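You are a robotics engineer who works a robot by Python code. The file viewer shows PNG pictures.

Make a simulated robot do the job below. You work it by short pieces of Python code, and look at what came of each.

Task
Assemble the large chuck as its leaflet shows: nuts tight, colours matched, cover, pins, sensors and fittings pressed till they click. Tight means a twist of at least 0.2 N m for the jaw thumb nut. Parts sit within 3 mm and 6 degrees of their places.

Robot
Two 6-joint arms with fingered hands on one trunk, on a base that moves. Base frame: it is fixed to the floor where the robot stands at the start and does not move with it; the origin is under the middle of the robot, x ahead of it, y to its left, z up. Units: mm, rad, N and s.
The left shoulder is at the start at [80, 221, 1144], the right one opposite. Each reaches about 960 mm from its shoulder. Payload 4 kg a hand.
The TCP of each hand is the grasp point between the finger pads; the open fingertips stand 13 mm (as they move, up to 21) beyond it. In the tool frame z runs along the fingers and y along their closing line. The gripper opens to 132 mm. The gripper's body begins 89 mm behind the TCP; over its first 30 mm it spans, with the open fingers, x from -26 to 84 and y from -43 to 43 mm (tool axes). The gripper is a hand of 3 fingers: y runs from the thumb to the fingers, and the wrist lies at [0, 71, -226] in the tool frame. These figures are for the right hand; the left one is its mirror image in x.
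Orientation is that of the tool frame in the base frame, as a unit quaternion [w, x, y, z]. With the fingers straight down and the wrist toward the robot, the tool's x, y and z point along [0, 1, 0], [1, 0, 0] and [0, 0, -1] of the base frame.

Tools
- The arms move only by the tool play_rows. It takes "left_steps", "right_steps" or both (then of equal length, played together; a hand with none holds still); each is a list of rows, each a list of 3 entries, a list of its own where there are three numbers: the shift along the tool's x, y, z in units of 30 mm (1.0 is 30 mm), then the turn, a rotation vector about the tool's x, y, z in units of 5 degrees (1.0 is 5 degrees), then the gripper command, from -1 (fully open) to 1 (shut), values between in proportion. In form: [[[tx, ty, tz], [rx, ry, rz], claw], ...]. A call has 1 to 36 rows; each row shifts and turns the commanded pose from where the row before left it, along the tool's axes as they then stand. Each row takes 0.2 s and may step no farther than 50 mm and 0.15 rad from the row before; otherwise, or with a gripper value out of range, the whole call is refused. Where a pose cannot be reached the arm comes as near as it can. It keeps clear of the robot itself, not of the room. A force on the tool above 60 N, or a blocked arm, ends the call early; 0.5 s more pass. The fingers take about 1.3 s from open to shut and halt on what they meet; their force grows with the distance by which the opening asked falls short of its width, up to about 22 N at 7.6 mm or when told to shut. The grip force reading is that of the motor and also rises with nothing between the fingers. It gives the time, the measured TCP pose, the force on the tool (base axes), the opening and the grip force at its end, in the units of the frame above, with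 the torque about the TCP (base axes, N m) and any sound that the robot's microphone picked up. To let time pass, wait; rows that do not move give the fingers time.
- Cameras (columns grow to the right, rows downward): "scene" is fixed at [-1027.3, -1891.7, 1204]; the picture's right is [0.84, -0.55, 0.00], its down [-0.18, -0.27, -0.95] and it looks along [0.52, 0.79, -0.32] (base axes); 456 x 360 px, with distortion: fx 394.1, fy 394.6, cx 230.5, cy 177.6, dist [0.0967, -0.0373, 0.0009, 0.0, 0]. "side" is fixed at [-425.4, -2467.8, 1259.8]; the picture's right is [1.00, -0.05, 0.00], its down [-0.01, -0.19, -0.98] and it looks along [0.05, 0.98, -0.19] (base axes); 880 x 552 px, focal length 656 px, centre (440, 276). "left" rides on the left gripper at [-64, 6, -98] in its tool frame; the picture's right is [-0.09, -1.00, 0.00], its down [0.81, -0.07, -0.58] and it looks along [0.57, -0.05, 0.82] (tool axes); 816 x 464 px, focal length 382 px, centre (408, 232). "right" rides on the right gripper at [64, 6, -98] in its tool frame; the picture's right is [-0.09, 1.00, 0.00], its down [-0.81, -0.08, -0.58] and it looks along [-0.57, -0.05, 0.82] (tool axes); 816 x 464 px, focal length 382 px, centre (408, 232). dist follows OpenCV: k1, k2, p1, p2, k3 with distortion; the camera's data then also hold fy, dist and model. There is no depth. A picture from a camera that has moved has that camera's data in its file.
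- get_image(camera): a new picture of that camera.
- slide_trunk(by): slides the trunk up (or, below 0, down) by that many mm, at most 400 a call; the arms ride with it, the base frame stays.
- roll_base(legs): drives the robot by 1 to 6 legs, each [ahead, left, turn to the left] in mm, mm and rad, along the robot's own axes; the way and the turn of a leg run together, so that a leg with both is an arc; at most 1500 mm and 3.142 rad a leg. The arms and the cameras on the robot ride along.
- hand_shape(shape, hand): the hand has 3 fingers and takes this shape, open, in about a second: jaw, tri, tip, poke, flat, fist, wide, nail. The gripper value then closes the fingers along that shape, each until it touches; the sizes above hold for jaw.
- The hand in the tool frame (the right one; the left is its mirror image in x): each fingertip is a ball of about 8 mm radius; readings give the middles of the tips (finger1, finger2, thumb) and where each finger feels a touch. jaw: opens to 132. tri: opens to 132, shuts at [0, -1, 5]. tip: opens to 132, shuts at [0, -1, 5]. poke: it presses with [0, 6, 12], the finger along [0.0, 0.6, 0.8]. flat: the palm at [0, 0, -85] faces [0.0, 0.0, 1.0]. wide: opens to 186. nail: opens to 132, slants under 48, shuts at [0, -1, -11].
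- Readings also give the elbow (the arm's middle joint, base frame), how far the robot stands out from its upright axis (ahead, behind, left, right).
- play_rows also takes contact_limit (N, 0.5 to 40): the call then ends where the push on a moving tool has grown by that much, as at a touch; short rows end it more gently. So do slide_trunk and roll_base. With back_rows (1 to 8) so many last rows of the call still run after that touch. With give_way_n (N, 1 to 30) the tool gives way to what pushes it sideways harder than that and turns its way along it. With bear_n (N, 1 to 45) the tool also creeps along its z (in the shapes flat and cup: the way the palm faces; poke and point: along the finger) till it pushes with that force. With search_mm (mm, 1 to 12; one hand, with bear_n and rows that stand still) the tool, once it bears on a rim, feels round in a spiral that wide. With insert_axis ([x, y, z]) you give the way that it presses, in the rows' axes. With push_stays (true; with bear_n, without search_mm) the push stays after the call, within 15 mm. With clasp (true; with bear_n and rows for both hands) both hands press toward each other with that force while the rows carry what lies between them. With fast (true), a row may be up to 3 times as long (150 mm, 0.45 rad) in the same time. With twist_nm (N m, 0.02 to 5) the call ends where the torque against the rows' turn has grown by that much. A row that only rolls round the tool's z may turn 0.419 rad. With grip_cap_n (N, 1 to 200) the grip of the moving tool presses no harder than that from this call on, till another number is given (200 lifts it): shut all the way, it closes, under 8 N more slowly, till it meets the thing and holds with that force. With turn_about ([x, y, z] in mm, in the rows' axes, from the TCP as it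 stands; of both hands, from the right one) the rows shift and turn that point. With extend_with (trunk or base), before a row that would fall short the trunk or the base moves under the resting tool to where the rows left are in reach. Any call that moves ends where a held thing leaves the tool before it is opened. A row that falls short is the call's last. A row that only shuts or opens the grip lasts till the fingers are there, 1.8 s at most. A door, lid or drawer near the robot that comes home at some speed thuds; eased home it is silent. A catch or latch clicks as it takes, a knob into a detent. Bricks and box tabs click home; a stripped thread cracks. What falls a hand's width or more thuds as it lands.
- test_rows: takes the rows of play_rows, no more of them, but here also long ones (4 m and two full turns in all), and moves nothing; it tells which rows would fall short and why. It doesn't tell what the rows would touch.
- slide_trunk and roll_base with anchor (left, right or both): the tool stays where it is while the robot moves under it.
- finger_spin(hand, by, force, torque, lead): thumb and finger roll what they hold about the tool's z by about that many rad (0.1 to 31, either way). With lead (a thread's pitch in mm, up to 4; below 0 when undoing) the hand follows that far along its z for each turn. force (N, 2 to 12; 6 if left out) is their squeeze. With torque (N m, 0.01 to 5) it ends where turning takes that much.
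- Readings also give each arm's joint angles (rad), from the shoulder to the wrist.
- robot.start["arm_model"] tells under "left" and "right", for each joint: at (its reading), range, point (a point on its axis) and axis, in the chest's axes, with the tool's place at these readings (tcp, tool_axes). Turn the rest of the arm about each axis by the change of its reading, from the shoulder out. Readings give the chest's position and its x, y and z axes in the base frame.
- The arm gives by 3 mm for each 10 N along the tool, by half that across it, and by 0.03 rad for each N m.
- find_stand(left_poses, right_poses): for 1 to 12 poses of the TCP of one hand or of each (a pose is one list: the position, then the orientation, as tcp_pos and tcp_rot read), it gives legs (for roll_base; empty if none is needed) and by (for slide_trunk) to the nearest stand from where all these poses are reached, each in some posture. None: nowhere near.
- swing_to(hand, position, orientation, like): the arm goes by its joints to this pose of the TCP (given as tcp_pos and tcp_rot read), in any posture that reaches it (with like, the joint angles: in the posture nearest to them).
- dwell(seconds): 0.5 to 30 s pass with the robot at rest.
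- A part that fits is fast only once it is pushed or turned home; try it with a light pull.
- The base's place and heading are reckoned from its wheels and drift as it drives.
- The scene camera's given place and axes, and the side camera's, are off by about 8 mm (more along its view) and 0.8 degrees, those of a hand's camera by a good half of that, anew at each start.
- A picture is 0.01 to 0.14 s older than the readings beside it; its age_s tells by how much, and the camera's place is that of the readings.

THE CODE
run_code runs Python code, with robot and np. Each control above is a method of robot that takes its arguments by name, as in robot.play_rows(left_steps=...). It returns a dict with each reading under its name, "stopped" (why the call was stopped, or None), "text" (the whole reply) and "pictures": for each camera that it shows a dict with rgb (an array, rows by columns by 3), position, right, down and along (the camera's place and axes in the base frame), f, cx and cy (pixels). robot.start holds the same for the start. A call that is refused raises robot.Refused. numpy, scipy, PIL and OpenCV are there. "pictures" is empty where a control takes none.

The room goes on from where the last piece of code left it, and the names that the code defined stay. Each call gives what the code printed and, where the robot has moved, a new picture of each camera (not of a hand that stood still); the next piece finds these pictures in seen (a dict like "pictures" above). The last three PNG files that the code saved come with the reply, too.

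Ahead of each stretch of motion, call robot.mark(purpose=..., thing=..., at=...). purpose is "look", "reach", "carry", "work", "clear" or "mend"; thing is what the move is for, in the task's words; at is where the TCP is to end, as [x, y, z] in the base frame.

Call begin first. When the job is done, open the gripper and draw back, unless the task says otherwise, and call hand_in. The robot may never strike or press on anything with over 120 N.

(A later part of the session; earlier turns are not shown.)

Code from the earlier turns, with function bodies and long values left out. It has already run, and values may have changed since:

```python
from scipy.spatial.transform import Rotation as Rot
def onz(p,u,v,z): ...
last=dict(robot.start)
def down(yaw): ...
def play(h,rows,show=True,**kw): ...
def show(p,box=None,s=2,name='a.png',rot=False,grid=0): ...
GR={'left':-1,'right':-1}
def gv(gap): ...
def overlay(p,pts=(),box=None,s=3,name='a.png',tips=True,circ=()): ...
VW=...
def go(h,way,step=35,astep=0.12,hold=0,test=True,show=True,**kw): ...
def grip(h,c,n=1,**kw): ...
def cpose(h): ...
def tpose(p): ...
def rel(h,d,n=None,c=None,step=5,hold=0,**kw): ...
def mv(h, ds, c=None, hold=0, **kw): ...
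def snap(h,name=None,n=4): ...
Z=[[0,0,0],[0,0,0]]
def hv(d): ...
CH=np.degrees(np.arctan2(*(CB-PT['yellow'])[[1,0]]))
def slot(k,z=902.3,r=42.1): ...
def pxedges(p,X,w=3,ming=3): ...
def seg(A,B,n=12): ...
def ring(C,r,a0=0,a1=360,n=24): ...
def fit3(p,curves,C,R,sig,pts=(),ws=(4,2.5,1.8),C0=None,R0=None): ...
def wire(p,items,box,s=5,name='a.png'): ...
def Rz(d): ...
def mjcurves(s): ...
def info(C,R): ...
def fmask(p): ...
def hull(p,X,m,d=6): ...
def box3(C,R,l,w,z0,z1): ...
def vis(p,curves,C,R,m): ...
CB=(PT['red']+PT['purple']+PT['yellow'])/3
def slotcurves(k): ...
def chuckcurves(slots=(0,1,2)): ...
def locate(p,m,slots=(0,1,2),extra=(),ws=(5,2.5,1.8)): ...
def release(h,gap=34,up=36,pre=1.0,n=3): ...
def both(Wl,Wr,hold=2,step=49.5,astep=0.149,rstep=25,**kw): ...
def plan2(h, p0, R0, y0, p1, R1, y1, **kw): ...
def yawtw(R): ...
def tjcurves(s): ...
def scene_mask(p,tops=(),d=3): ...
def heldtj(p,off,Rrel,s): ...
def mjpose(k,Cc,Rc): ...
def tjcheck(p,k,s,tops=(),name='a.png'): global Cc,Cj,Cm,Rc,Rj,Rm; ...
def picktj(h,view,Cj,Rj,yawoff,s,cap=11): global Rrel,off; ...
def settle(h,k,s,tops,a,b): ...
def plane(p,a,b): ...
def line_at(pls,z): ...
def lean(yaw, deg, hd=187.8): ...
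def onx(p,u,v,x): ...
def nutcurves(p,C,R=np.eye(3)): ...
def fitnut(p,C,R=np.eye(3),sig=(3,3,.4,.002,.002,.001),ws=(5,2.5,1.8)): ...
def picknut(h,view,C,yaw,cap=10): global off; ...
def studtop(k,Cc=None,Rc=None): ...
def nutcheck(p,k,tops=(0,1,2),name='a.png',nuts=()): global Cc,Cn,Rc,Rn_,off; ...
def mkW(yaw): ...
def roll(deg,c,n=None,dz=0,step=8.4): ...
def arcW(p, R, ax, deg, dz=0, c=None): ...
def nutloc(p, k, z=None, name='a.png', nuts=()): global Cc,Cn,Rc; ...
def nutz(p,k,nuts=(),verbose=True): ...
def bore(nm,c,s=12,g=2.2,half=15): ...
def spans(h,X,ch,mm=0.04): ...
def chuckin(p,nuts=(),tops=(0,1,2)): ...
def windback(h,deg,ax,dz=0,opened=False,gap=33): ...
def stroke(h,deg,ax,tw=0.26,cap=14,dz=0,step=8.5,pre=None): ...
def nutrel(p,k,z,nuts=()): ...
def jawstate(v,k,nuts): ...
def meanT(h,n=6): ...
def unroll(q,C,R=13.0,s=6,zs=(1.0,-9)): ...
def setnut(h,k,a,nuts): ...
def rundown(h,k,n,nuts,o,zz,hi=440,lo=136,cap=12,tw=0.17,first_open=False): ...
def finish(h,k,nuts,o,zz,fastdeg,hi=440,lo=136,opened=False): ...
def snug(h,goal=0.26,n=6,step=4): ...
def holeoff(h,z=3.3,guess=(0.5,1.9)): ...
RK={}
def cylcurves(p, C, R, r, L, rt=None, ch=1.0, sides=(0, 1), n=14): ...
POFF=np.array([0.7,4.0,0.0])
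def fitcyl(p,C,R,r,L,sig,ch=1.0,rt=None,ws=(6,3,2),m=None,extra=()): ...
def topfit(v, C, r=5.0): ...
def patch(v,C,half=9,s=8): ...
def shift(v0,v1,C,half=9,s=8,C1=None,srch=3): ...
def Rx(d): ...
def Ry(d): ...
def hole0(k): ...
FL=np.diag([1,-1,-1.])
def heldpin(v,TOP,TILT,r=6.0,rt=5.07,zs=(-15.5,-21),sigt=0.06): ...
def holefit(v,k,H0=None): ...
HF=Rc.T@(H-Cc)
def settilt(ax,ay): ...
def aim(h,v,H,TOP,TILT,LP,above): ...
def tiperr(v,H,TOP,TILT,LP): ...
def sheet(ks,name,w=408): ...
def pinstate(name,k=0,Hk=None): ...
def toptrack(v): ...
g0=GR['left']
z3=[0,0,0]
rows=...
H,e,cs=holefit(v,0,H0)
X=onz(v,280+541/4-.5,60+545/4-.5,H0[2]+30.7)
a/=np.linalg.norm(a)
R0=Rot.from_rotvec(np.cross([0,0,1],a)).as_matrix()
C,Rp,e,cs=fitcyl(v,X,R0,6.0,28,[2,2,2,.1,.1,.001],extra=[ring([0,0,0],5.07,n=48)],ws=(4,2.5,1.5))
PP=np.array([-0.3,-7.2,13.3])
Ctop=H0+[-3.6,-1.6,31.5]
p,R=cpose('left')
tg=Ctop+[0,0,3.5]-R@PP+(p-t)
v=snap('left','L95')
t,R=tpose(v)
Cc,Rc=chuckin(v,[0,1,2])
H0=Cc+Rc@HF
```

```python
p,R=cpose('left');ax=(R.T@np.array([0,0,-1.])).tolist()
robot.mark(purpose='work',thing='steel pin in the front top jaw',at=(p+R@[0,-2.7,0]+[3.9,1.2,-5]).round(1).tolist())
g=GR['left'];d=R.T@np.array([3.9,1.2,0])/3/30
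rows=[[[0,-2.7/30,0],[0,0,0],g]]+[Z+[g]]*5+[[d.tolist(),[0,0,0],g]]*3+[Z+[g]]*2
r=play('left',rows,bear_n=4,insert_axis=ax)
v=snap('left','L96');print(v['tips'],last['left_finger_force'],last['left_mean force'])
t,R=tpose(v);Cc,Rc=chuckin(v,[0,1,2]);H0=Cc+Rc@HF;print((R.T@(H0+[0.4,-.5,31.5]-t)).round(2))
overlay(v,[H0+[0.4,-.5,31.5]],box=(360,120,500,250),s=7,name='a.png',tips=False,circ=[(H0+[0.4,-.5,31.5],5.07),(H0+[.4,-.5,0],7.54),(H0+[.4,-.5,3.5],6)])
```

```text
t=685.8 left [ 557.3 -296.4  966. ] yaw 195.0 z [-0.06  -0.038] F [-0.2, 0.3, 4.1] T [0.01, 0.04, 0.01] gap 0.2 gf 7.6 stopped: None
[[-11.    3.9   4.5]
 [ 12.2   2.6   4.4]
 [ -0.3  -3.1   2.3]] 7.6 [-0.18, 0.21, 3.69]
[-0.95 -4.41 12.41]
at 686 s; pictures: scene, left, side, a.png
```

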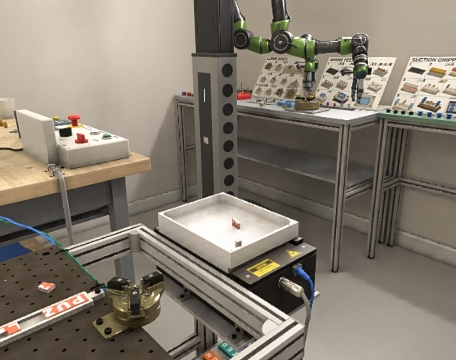

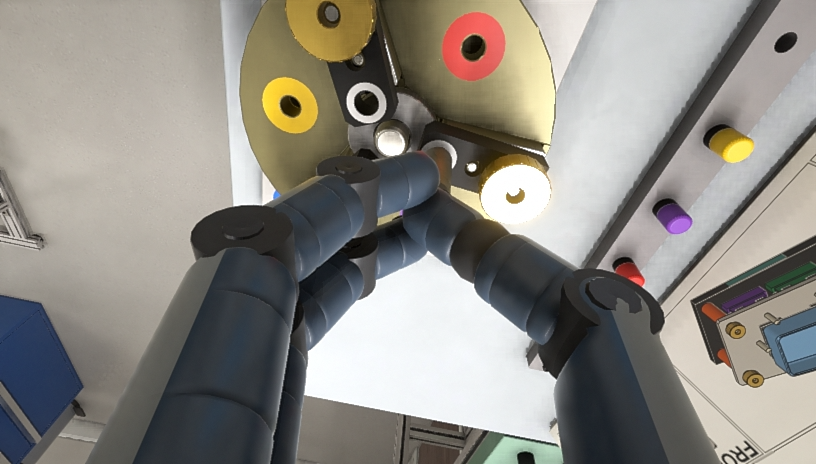

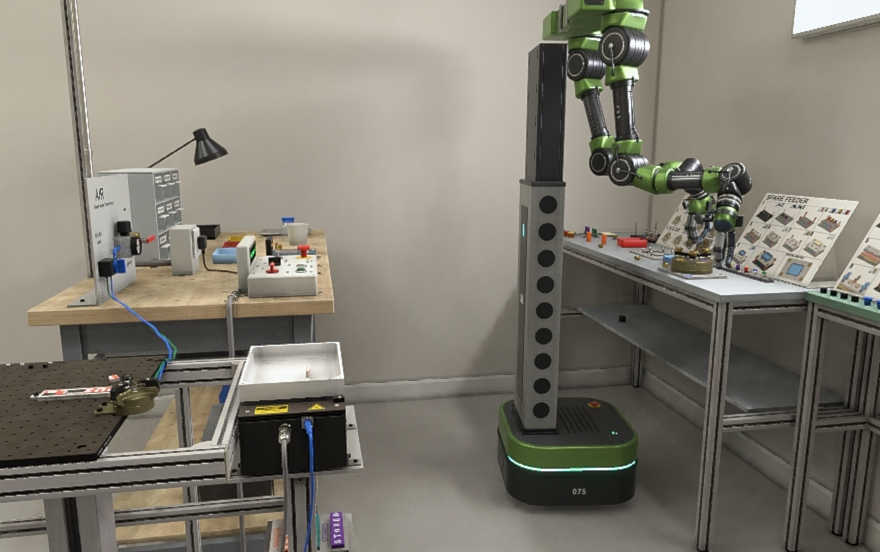

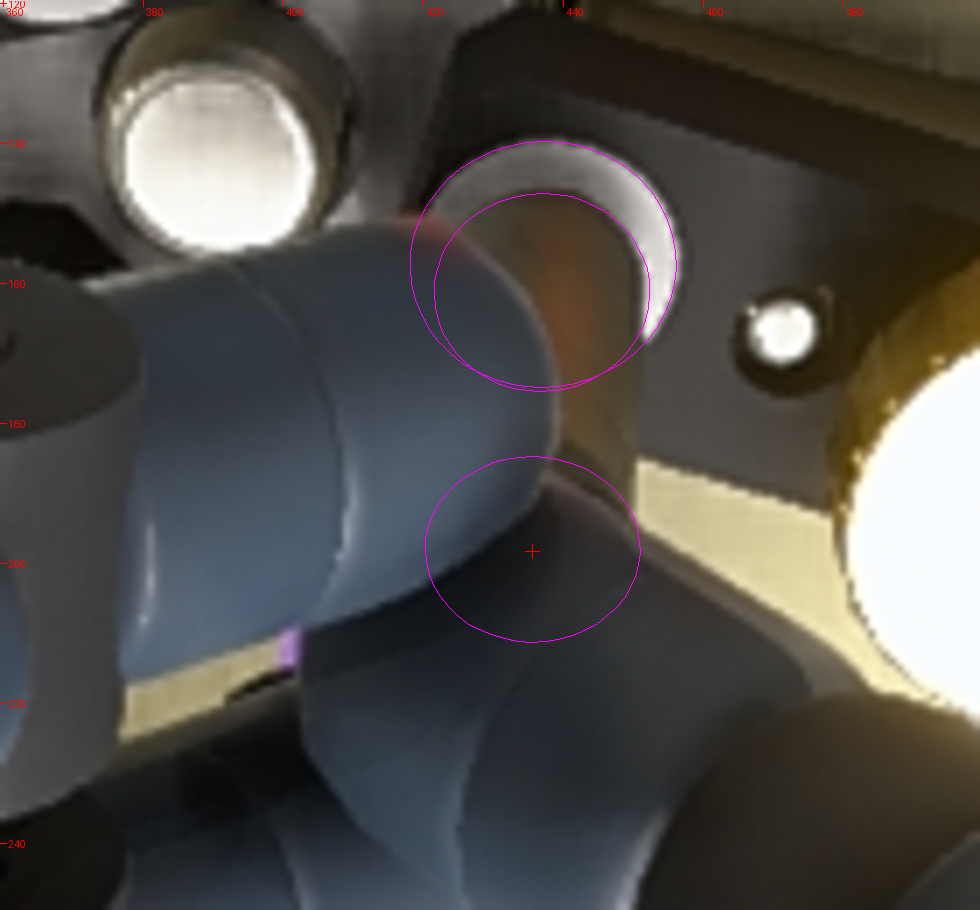

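```python
p,R=cpose('left');ax=(R.T@np.array([0,0,-1.])).tolist()
robot.mark(purpose='work',thing='steel pin in the front top jaw',at=(p+[1,0,-4]).round(1).tolist())
g=GR['left']
rows=[[[0,-0.8/30,0],[0,0,0],g]]*2+[Z+[g]]*5
r=play('left',rows,bear_n=20,insert_axis=ax)
v=snap('left','L97');print(v['tips'],last['left_finger_force'],last['left_mean force'])
t,R=tpose(v);Cc,Rc=chuckin(v,[0,1,2]);H0=Cc+Rc@HF;print((R.T@(H0+[0.4,-.5,28]-t)).round(2))
overlay(v,[H0+[0.4,-.5,28]],box=(360,120,500,250),s=7,name='a.png',tips=False,circ=[(H0+[0.4,-.5,28],5.07),(H0+[.4,-.5,0],7.54),(H0+[.4,-.5,0],6)])
```

```text
t=687.4 left [ 561.  -295.4  960.3] yaw 195.0 z [-0.055 -0.038] F [1.0, 3.6, 18.2] T [0.12, 0.08, 0.0] gap 0.2 gf 8.1 stopped: None
   | left_touch: [-, -, [-4.0, 1.4, 8.3]]
   | heard: snap
[[-11.9   3.9   5. ]
 [ 11.2   4.3   5.1]
 [  0.2   0.    0. ]] 8.1 [-0.54, 3.08, 15.57]
[-1.08 -1.6  10.26]
at 687 s; pictures: scene, left, side, a.png
```

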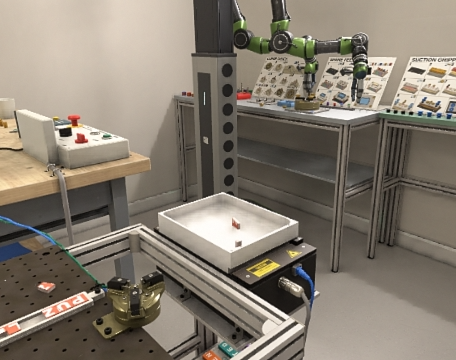

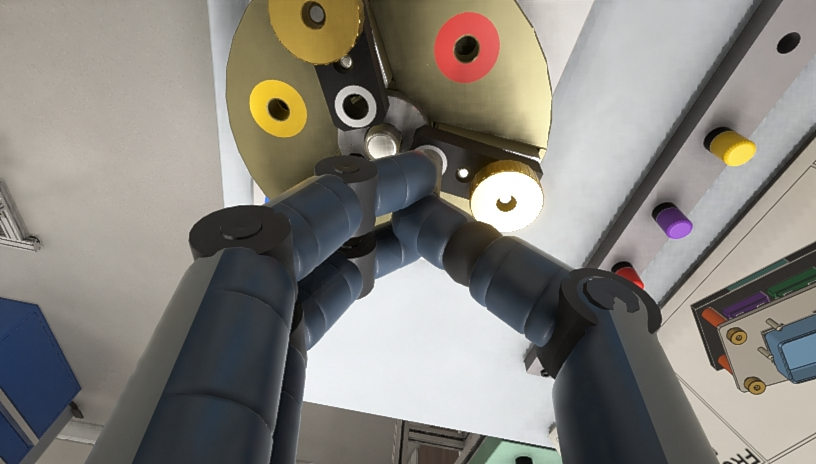

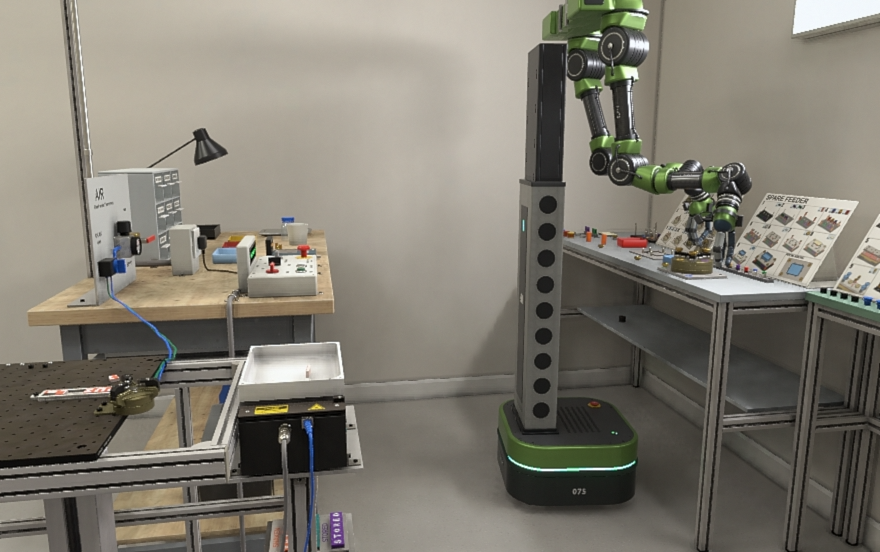

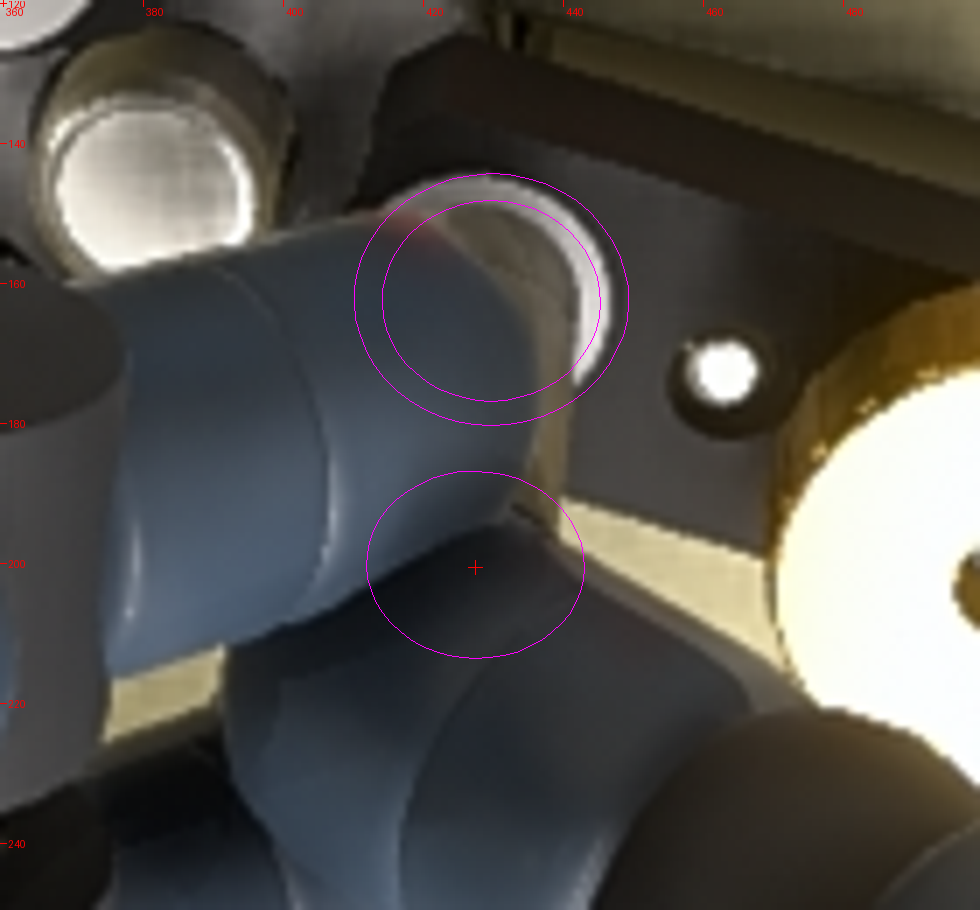

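```python
print(RK)
p,R=cpose('left');Rg=down(188);dl=np.array([0.4,2.0,-0.4])
P2=np.array([686.5,-166.7,889.8]);tg=P2-Rg@POFF+[0,0,20]+dl
robot.mark(purpose='reach',thing='second steel pin',at=(tg-[0,0,20]).round(1).tolist())
r=go('left',[(p+[0,0,8],R,None,8),(p+[6,6,22],R,gv(24),16),(p*0.45+tg*0.55+[0,0,28],Rg,gv(24),35),(tg+[0,0,10],Rg,gv(24),35),(tg,Rg,gv(24),10)],hold=1)
v=snap('left','L98')
C,Rp,e,cs=fitcyl(v,P2,np.eye(3),6.0,27.5,[3,3,.5,.03,.03,.001],extra=[ring([0,0,0],5.07,n=48)]);print(C.round(2),np.degrees(Rp[:2,2]).round(1),e)
t,R=tpose(v);print('in tool',(R.T@(C-t)).round(2))
wire(v,[(cs,C,Rp,'magenta')],(330,100,510,260),s=6)
```

```text
{'pin1': array([ 693.552, -212.944,  889.776]), 'yellow': array([ 701.298, -257.259,  878.757]), 'purple': array([ 704.782, -301.139,  881.289]), 'red': array([ 713.501, -346.702,  878.598]), 'bluef': array([ 718.74 , -390.744,  881.614]), 'greenf': array([ 724.278, -434.23 ,  881.772]), 'pin3': array([ 681.3, -123.7,  889.8]), 'pin2': array([ 687.5, -168.3,  889.8])}
t=689.9 left [ 689.7 -165.3  900.9] yaw 188.3 z [-0.004 -0.002] F [0.3, 0.0, -0.6] T [-0.02, -0.02, 0.01] gap 25.0 gf 0.1 stopped: None
[ 686.87 -168.59  889.74] [ 0.3 -0.8] 0.24
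in tool [ 0.55  2.56 11.59]
at 690 s; pictures: scene, left, side, a.png
```

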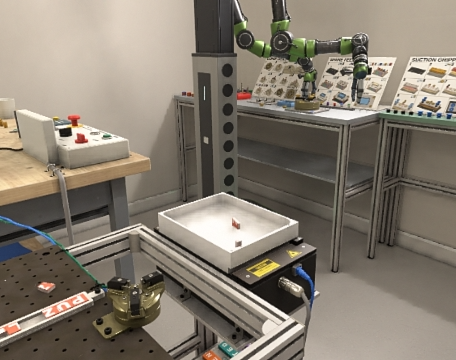

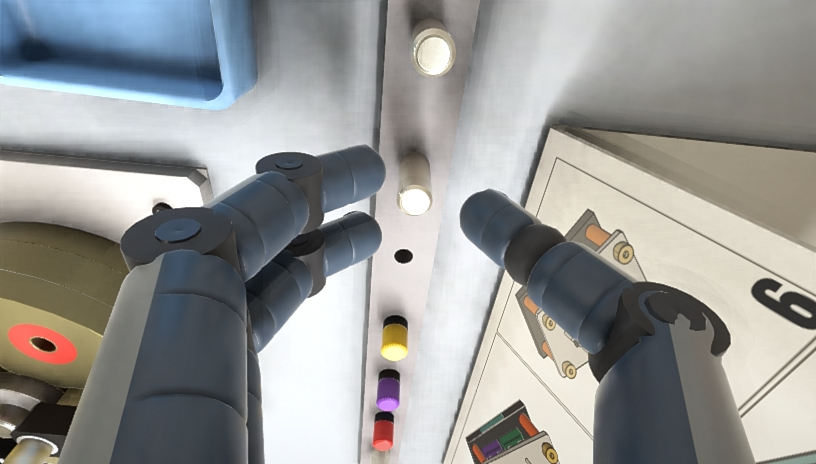

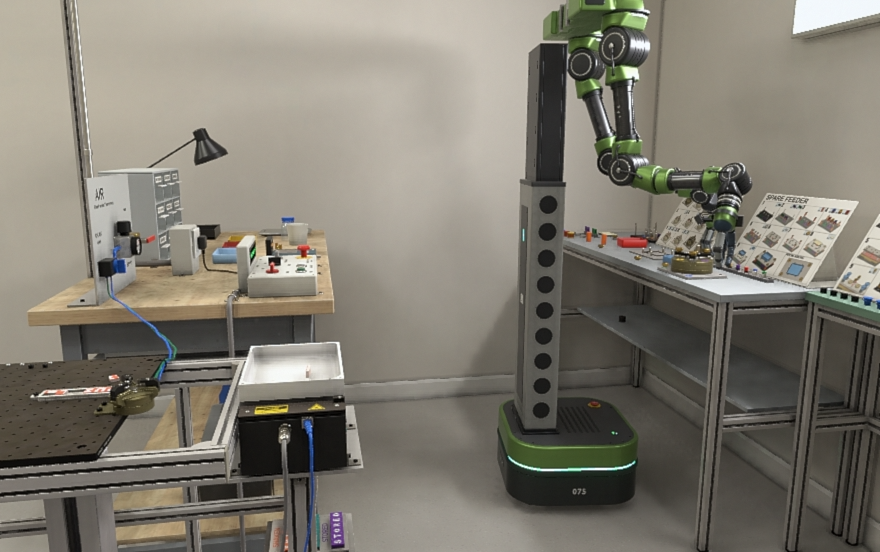

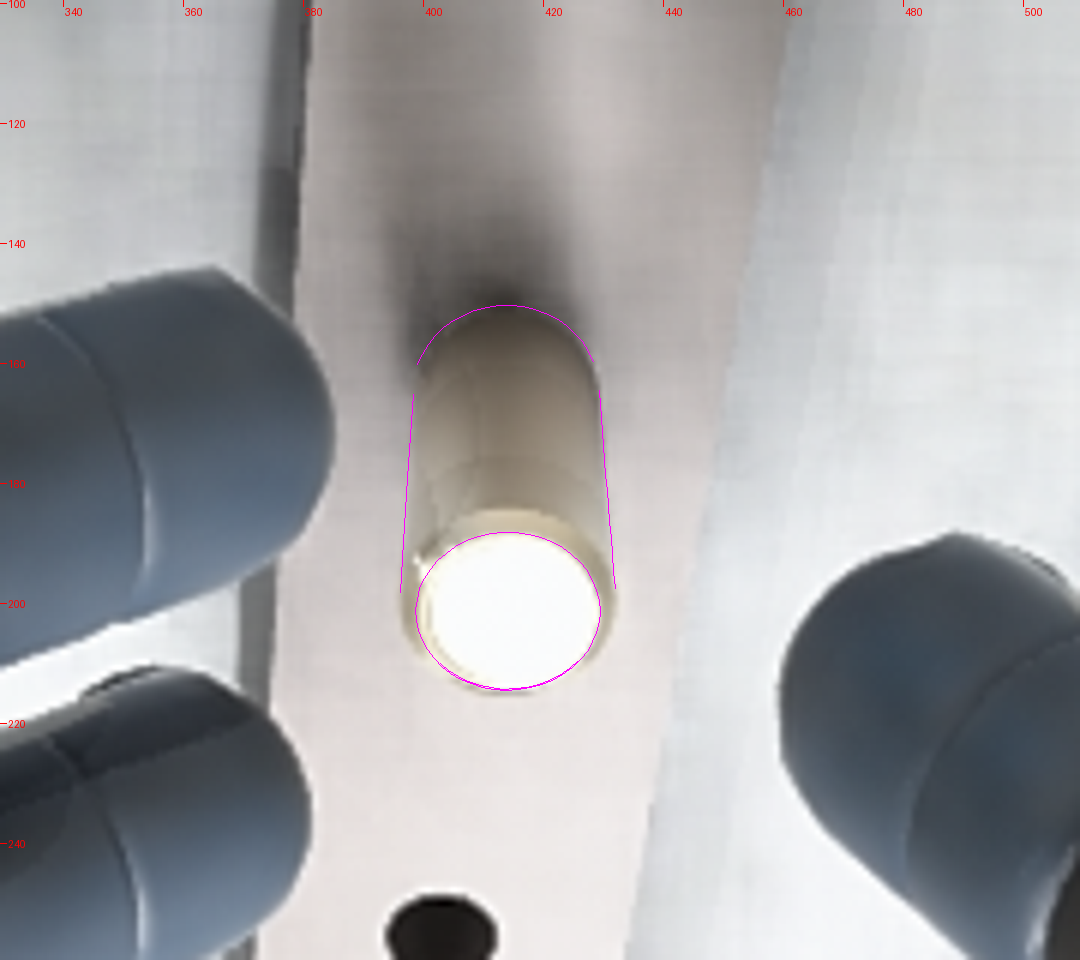

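```python
v=VW['L98'];t,R=tpose(v);d=R.T@(C-t)-np.array([0.4,4.0,0])
r=rel('left',d,n=2,hold=1,c=gv(16))
r=grip('left',gv(0.7),grip_cap_n=3.5)
v=snap('left','L99');show(v,(330,120,510,270),s=6,name='a.png');C=toptrack(v)
```

```text
t=691.0 left [ 690.9 -163.7  889.4] yaw 187.8 z [-0.003 -0.001] F [0.3, 0.1, 0.0] T [0.0, 0.03, 0.0] gap 17.2 gf 0.1 stopped: None
t=692.5 left [ 690.8 -163.8  889.3] yaw 187.8 z [-0.003 -0.001] F [-0.5, -0.9, 0.0] T [-0.02, 0.03, 0.0] gap 1.1 gf 2.6 stopped: None
   | left_touch: [[-4.9, 5.5, 5.6], [6.7, 5.1, 5.6], [-0.1, -1.5, 4.4]]
   tips [[-12.0, 8.1, 5.3], [12.6, 7.8, 5.1], [0.2, -10.2, 3.3]]
top in tool [-0.17  4.27 -1.04] 0.2
at 692 s; pictures: scene, left, side, a.png
```

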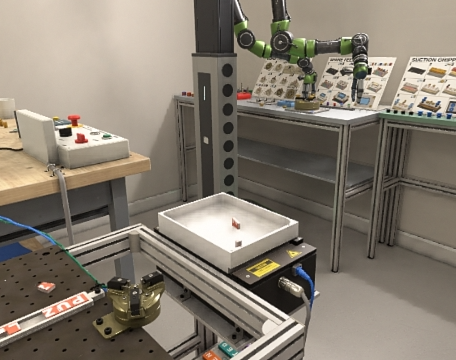

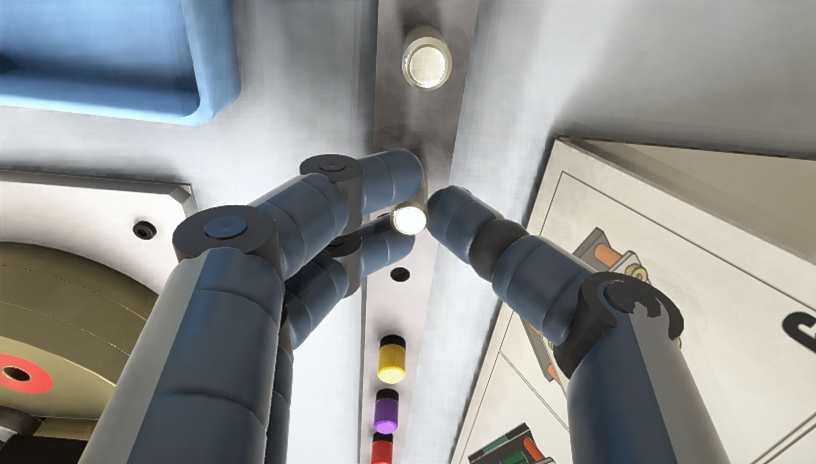

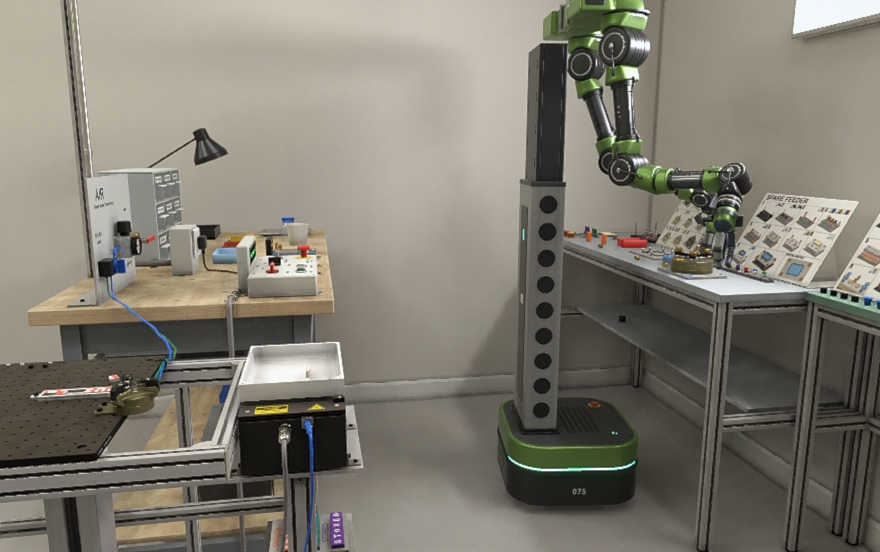

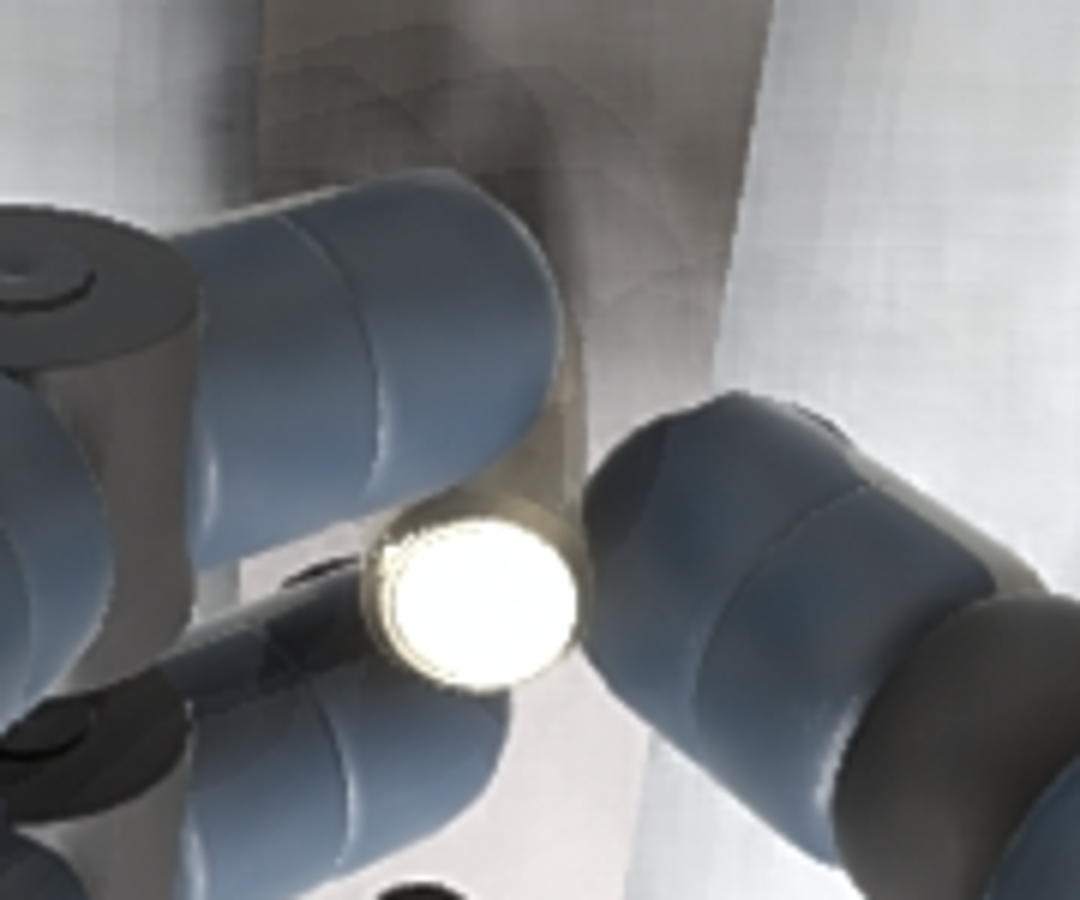

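```python
LP=35.5;TOP=np.array([0.2,4.3,-0.5]);TILT=settilt(0,-1.5)
HL=np.array([19.7,2.0,20]);Hw=CB+Rz(CH+120)@HL
p,R=cpose('left');Rg=down(198);Rg=Rot.from_rotvec(np.cross(Rg@TILT@[0,0,1],[0,0,-1.])).as_matrix()@Rg
tg=Hw+[0,0,LP+19]-Rg@TOP+dl
robot.mark(purpose='carry',thing='second steel pin to the left top jaw',at=(tg-[0,0,23]).round(1).tolist())
a=p*0.82+tg*0.18;a[2]=948;b=p*0.4+tg*0.6;b[2]=981;c=p*0.08+tg*0.92;c[2]=981
r=go('left',[(p+[0,0,12],R,None,6),(p+[0,0,26],R,None,14),(a,R,None,28),(b,Rg,None,30),(c,Rg,None,28),(tg,Rg,None,16)],hold=1)
v=snap('left','L100');show(v,(300,60,540,270),s=5,name='a.png')
C=toptrack(v);C,Rp,cs=heldpin(v,TOP,TILT);wire(v,[(cs,C,Rp,'magenta')],(370,150,450,250),s=10,name='b.png')
```

```text
t=695.6 left [ 532.4 -283.6  975. ] yaw 198.2 z [-0.024 -0.005] F [0.2, -0.1, 0.6] T [-0.01, -0.01, 0.02] gap 0.2 gf 3.4 stopped: None
   | left_touch: [[-5.0, 6.4, 4.6], [5.8, 4.6, 4.6], [0.2, -2.7, 3.6]]
top in tool [0.81 4.45 0.35] 0.11
top [ 0.26  4.49 -0.48] axis deg [-1.  -1.3] 0.14
at 696 s; pictures: scene, left, side, a.png, b.png
```

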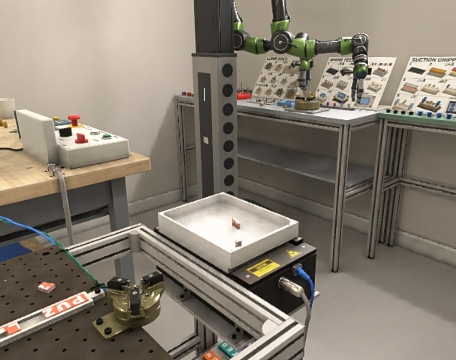

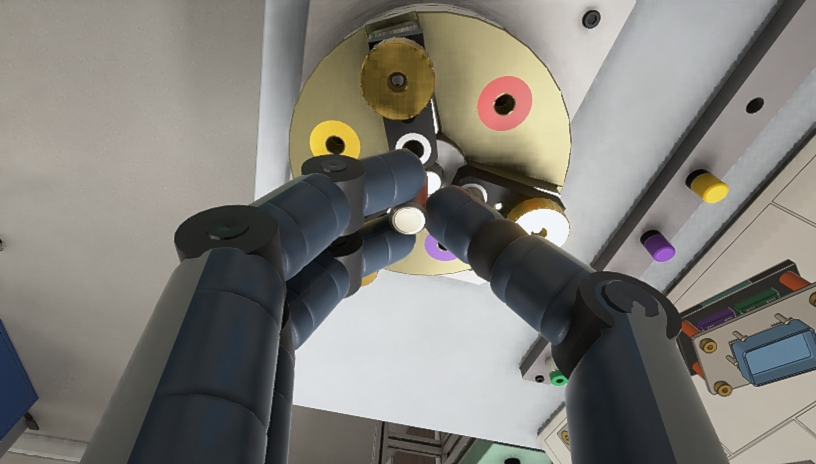

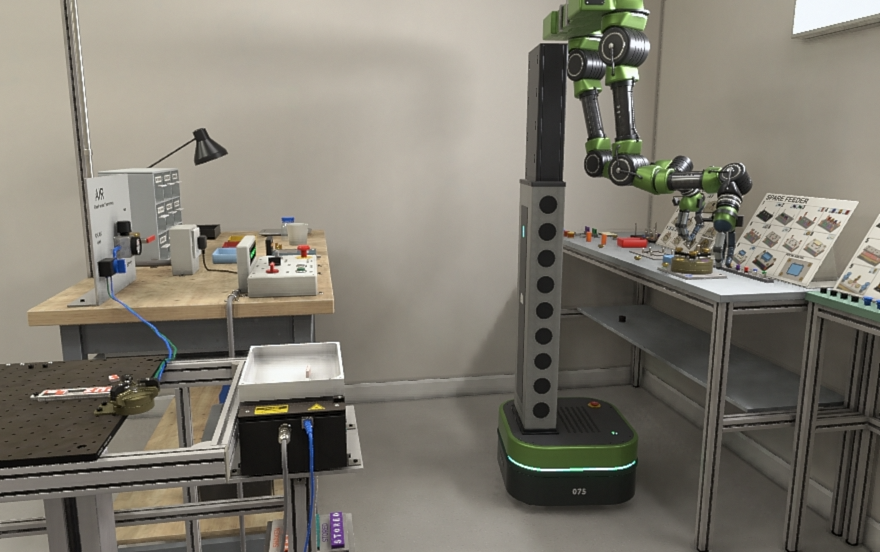

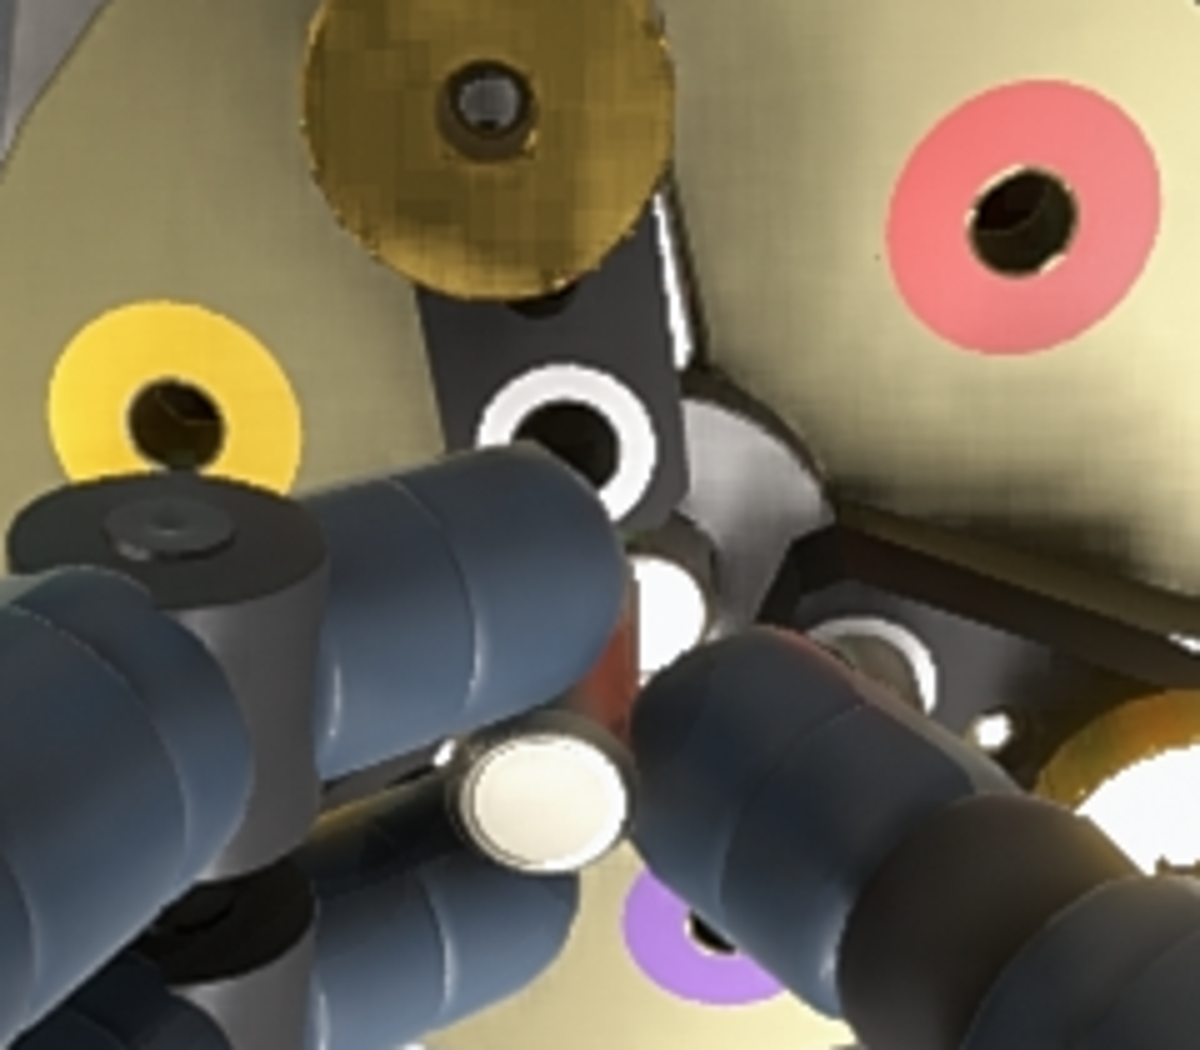

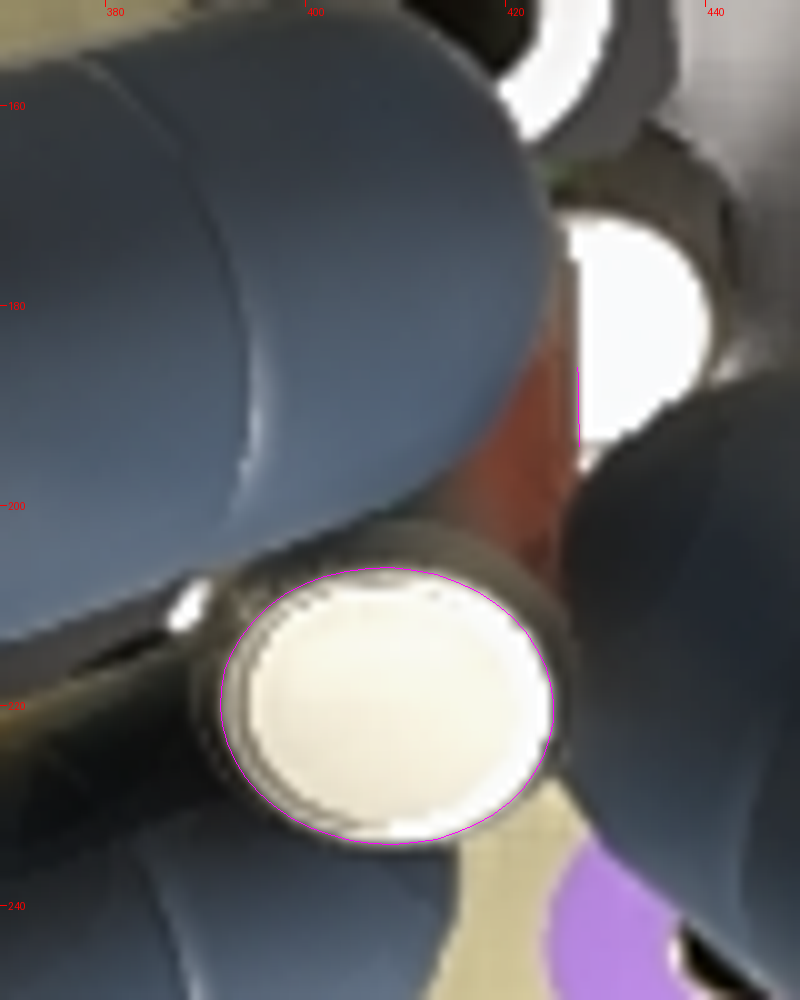

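```python
v=VW['L100'];t,R=tpose(v)
C,Rp,cs=heldpin(v,TOP,TILT,zs=(-15,-26))
TOP=R.T@(C-t);ax=R.T@Rp@[0,0,-1]
items=[]
for axx,col in ((-3,'cyan'),(0,'magenta'),(3,'lime')):
    Rq=R@settilt(axx,np.degrees(ax[1]))@FL;items.append(([ring([0,0,-27.5],6,n=60)],C,Rq,col))
wire(v,items,(405,155,440,200),s=20,name='a.png')
# the same overlay on the pin in the rack for scale
Cc,Rc=chuckin(v,[0,1,2]);H,e,cs=holefit(v,1,Cc+Rc@Rz(120)@HL);print(H.round(2),e,(Rz(120).T@Rc.T@(H-Cc)).round(2))
tiperr(v,H,TOP,settilt(0,np.degrees(ax[1])),LP)
show(VW['L98'],(390,140,440,200),s=14,name='b.png')
```

```text
top [ 0.26  4.49 -0.48] axis deg [-1.1 -1.4] 0.15
[ 527.95 -287.26  921.88] 0.1 [19.77  2.03 20.  ]
tip->hole [  0.11   0.24 -18.63] lean [-0.1  0.1]
at 696 s; pictures: a.png, b.png
```

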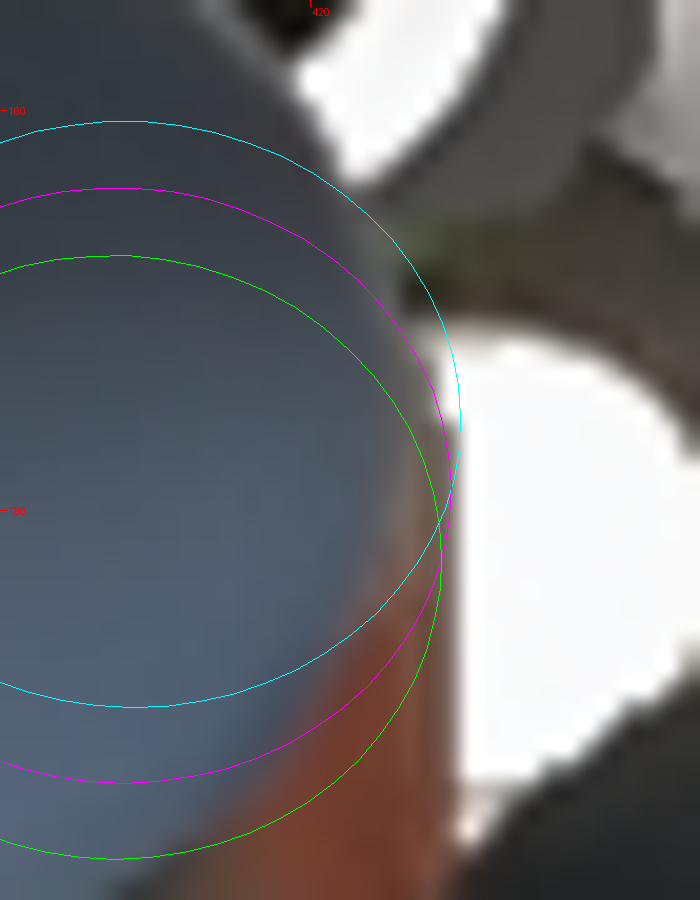

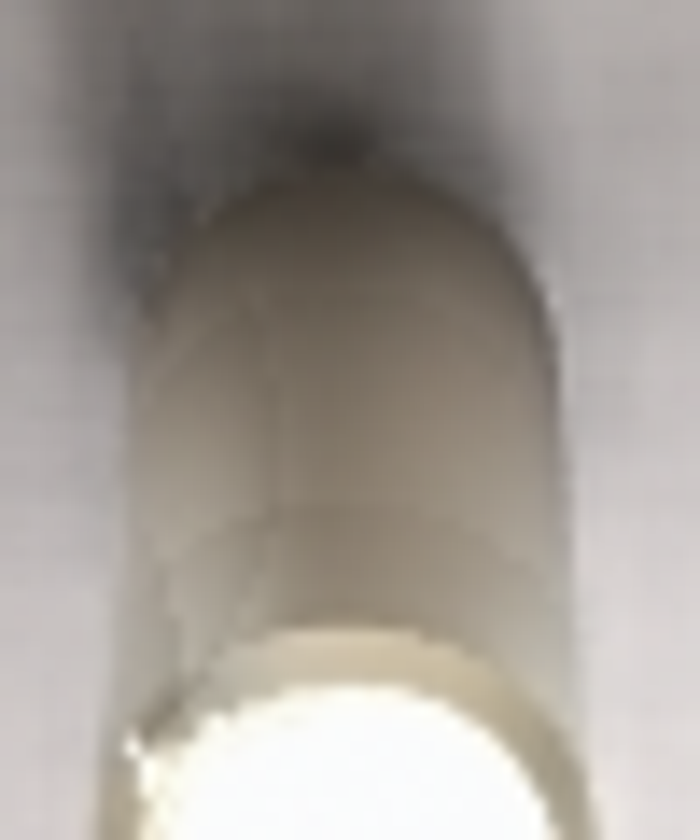

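```python
TILT=settilt(0,-1.4);HL=np.array([19.77,2.03,20])
r=mv('left',[([0.1,0.2,-12],6),([0,0,-3.5],3.5)],hold=1)
def pinerr(name,k,Hk):
    global TOP
    v=snap('left',name);t,R=tpose(v);Cc,Rc=chuckin(v,[0,1,2]);C,Rp,cs=heldpin(v,TOP,TILT,zs=(-15,-24))
    H=Cc+Rc@Rz(120*k)@Hk;print('top-H',(C-H).round(2));e=tiperr(v,H,R.T@(C-t),TILT,LP);return v,H,e
v,H,e=pinerr('L101',1,HL)
overlay(v,[H],box=(360,120,480,250),s=7,name='a.png',tips=False,circ=[(H,7.54),(H,4.56)])
```

```text
t=696.8 left [ 533.1 -283.4  960.1] yaw 198.2 z [-0.024 -0.005] F [0.2, -0.4, -0.9] T [-0.02, -0.01, 0.01] gap 0.2 gf 3.2 stopped: None
   | left_touch: [[-5.0, 6.2, 5.3], [6.4, 5.2, 5.5], [0.6, -2.2, 3.3]]
top [ 0.29  4.49 -0.47] axis deg [-0.8 -1.5] 0.12
top-H [ 0.69 -1.03 38.81]
tip->hole [-0.65  0.94 -3.31] lean [-0.1  0.1]
at 697 s; pictures: scene, left, side, a.png
```

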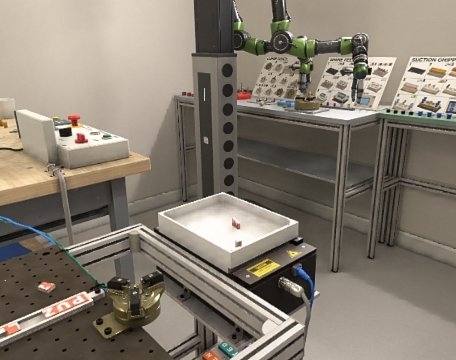

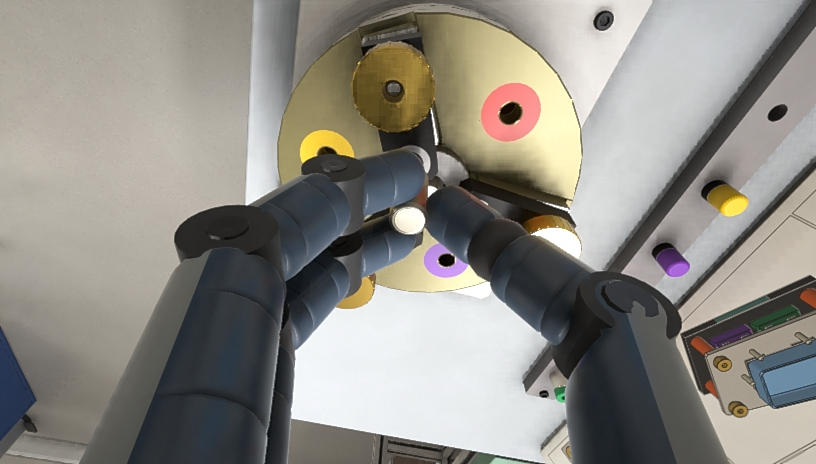

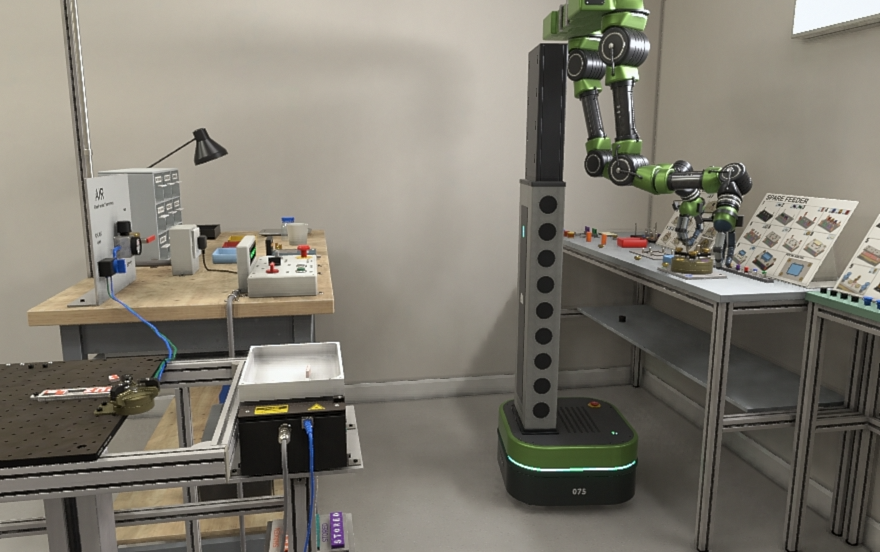

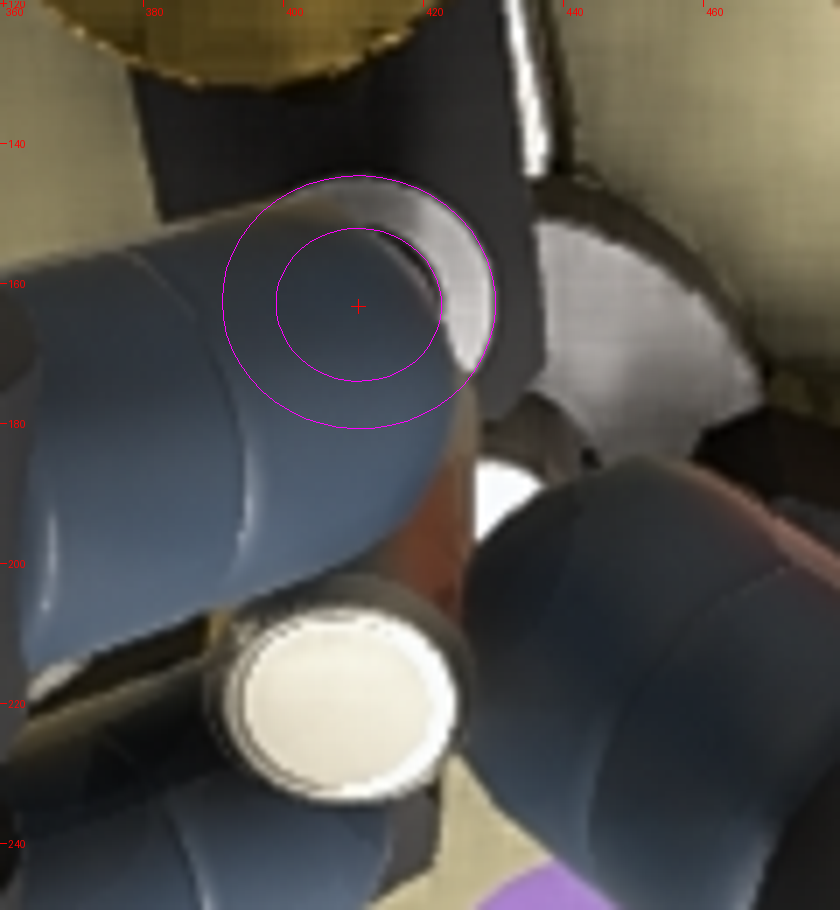

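```python
r=mv('left',[([-0.6,0.9,-0.8],2),([0,0,-7.2],1.5)],hold=2,contact_limit=3)
v,H,e=pinerr('L102',1,HL);C=toptrack(v);print((C-H).round(2),last['left_mean force'])
overlay(v,[H],box=(360,120,480,250),s=7,name='a.png',tips=False,circ=[(H,7.54),(H,4.56)])
```

```text
t=698.8 left [ 531.7 -283.8  954.4] yaw 198.2 z [-0.024 -0.006] F [-0.3, -0.4, 1.0] T [-0.01, -0.01, 0.0] gap 0.2 gf 2.7 stopped: stopped in row 8 (left hand): the force on the tool changed by as much as was asked; the commanded pose now lies on the row's line, as far along as the tool got
   | left_touch: [[-5.2, 5.9, 5.0], [6.0, 4.9, 4.4], [-0.3, -1.6, 4.2]]
top [ 0.47  4.58 -0.49] axis deg [ 0.1 -3. ] 0.11
top-H [-0.77 -0.13 33.27]
tip->hole [0.82 0.08 2.23] lean [-0.1  0.1]
top in tool [ 0.46  4.58 -0.5 ] 0.16
[-0.78 -0.12 33.28] [-0.26, -1.11, 2.89]
at 699 s; pictures: scene, left, side, a.png
```

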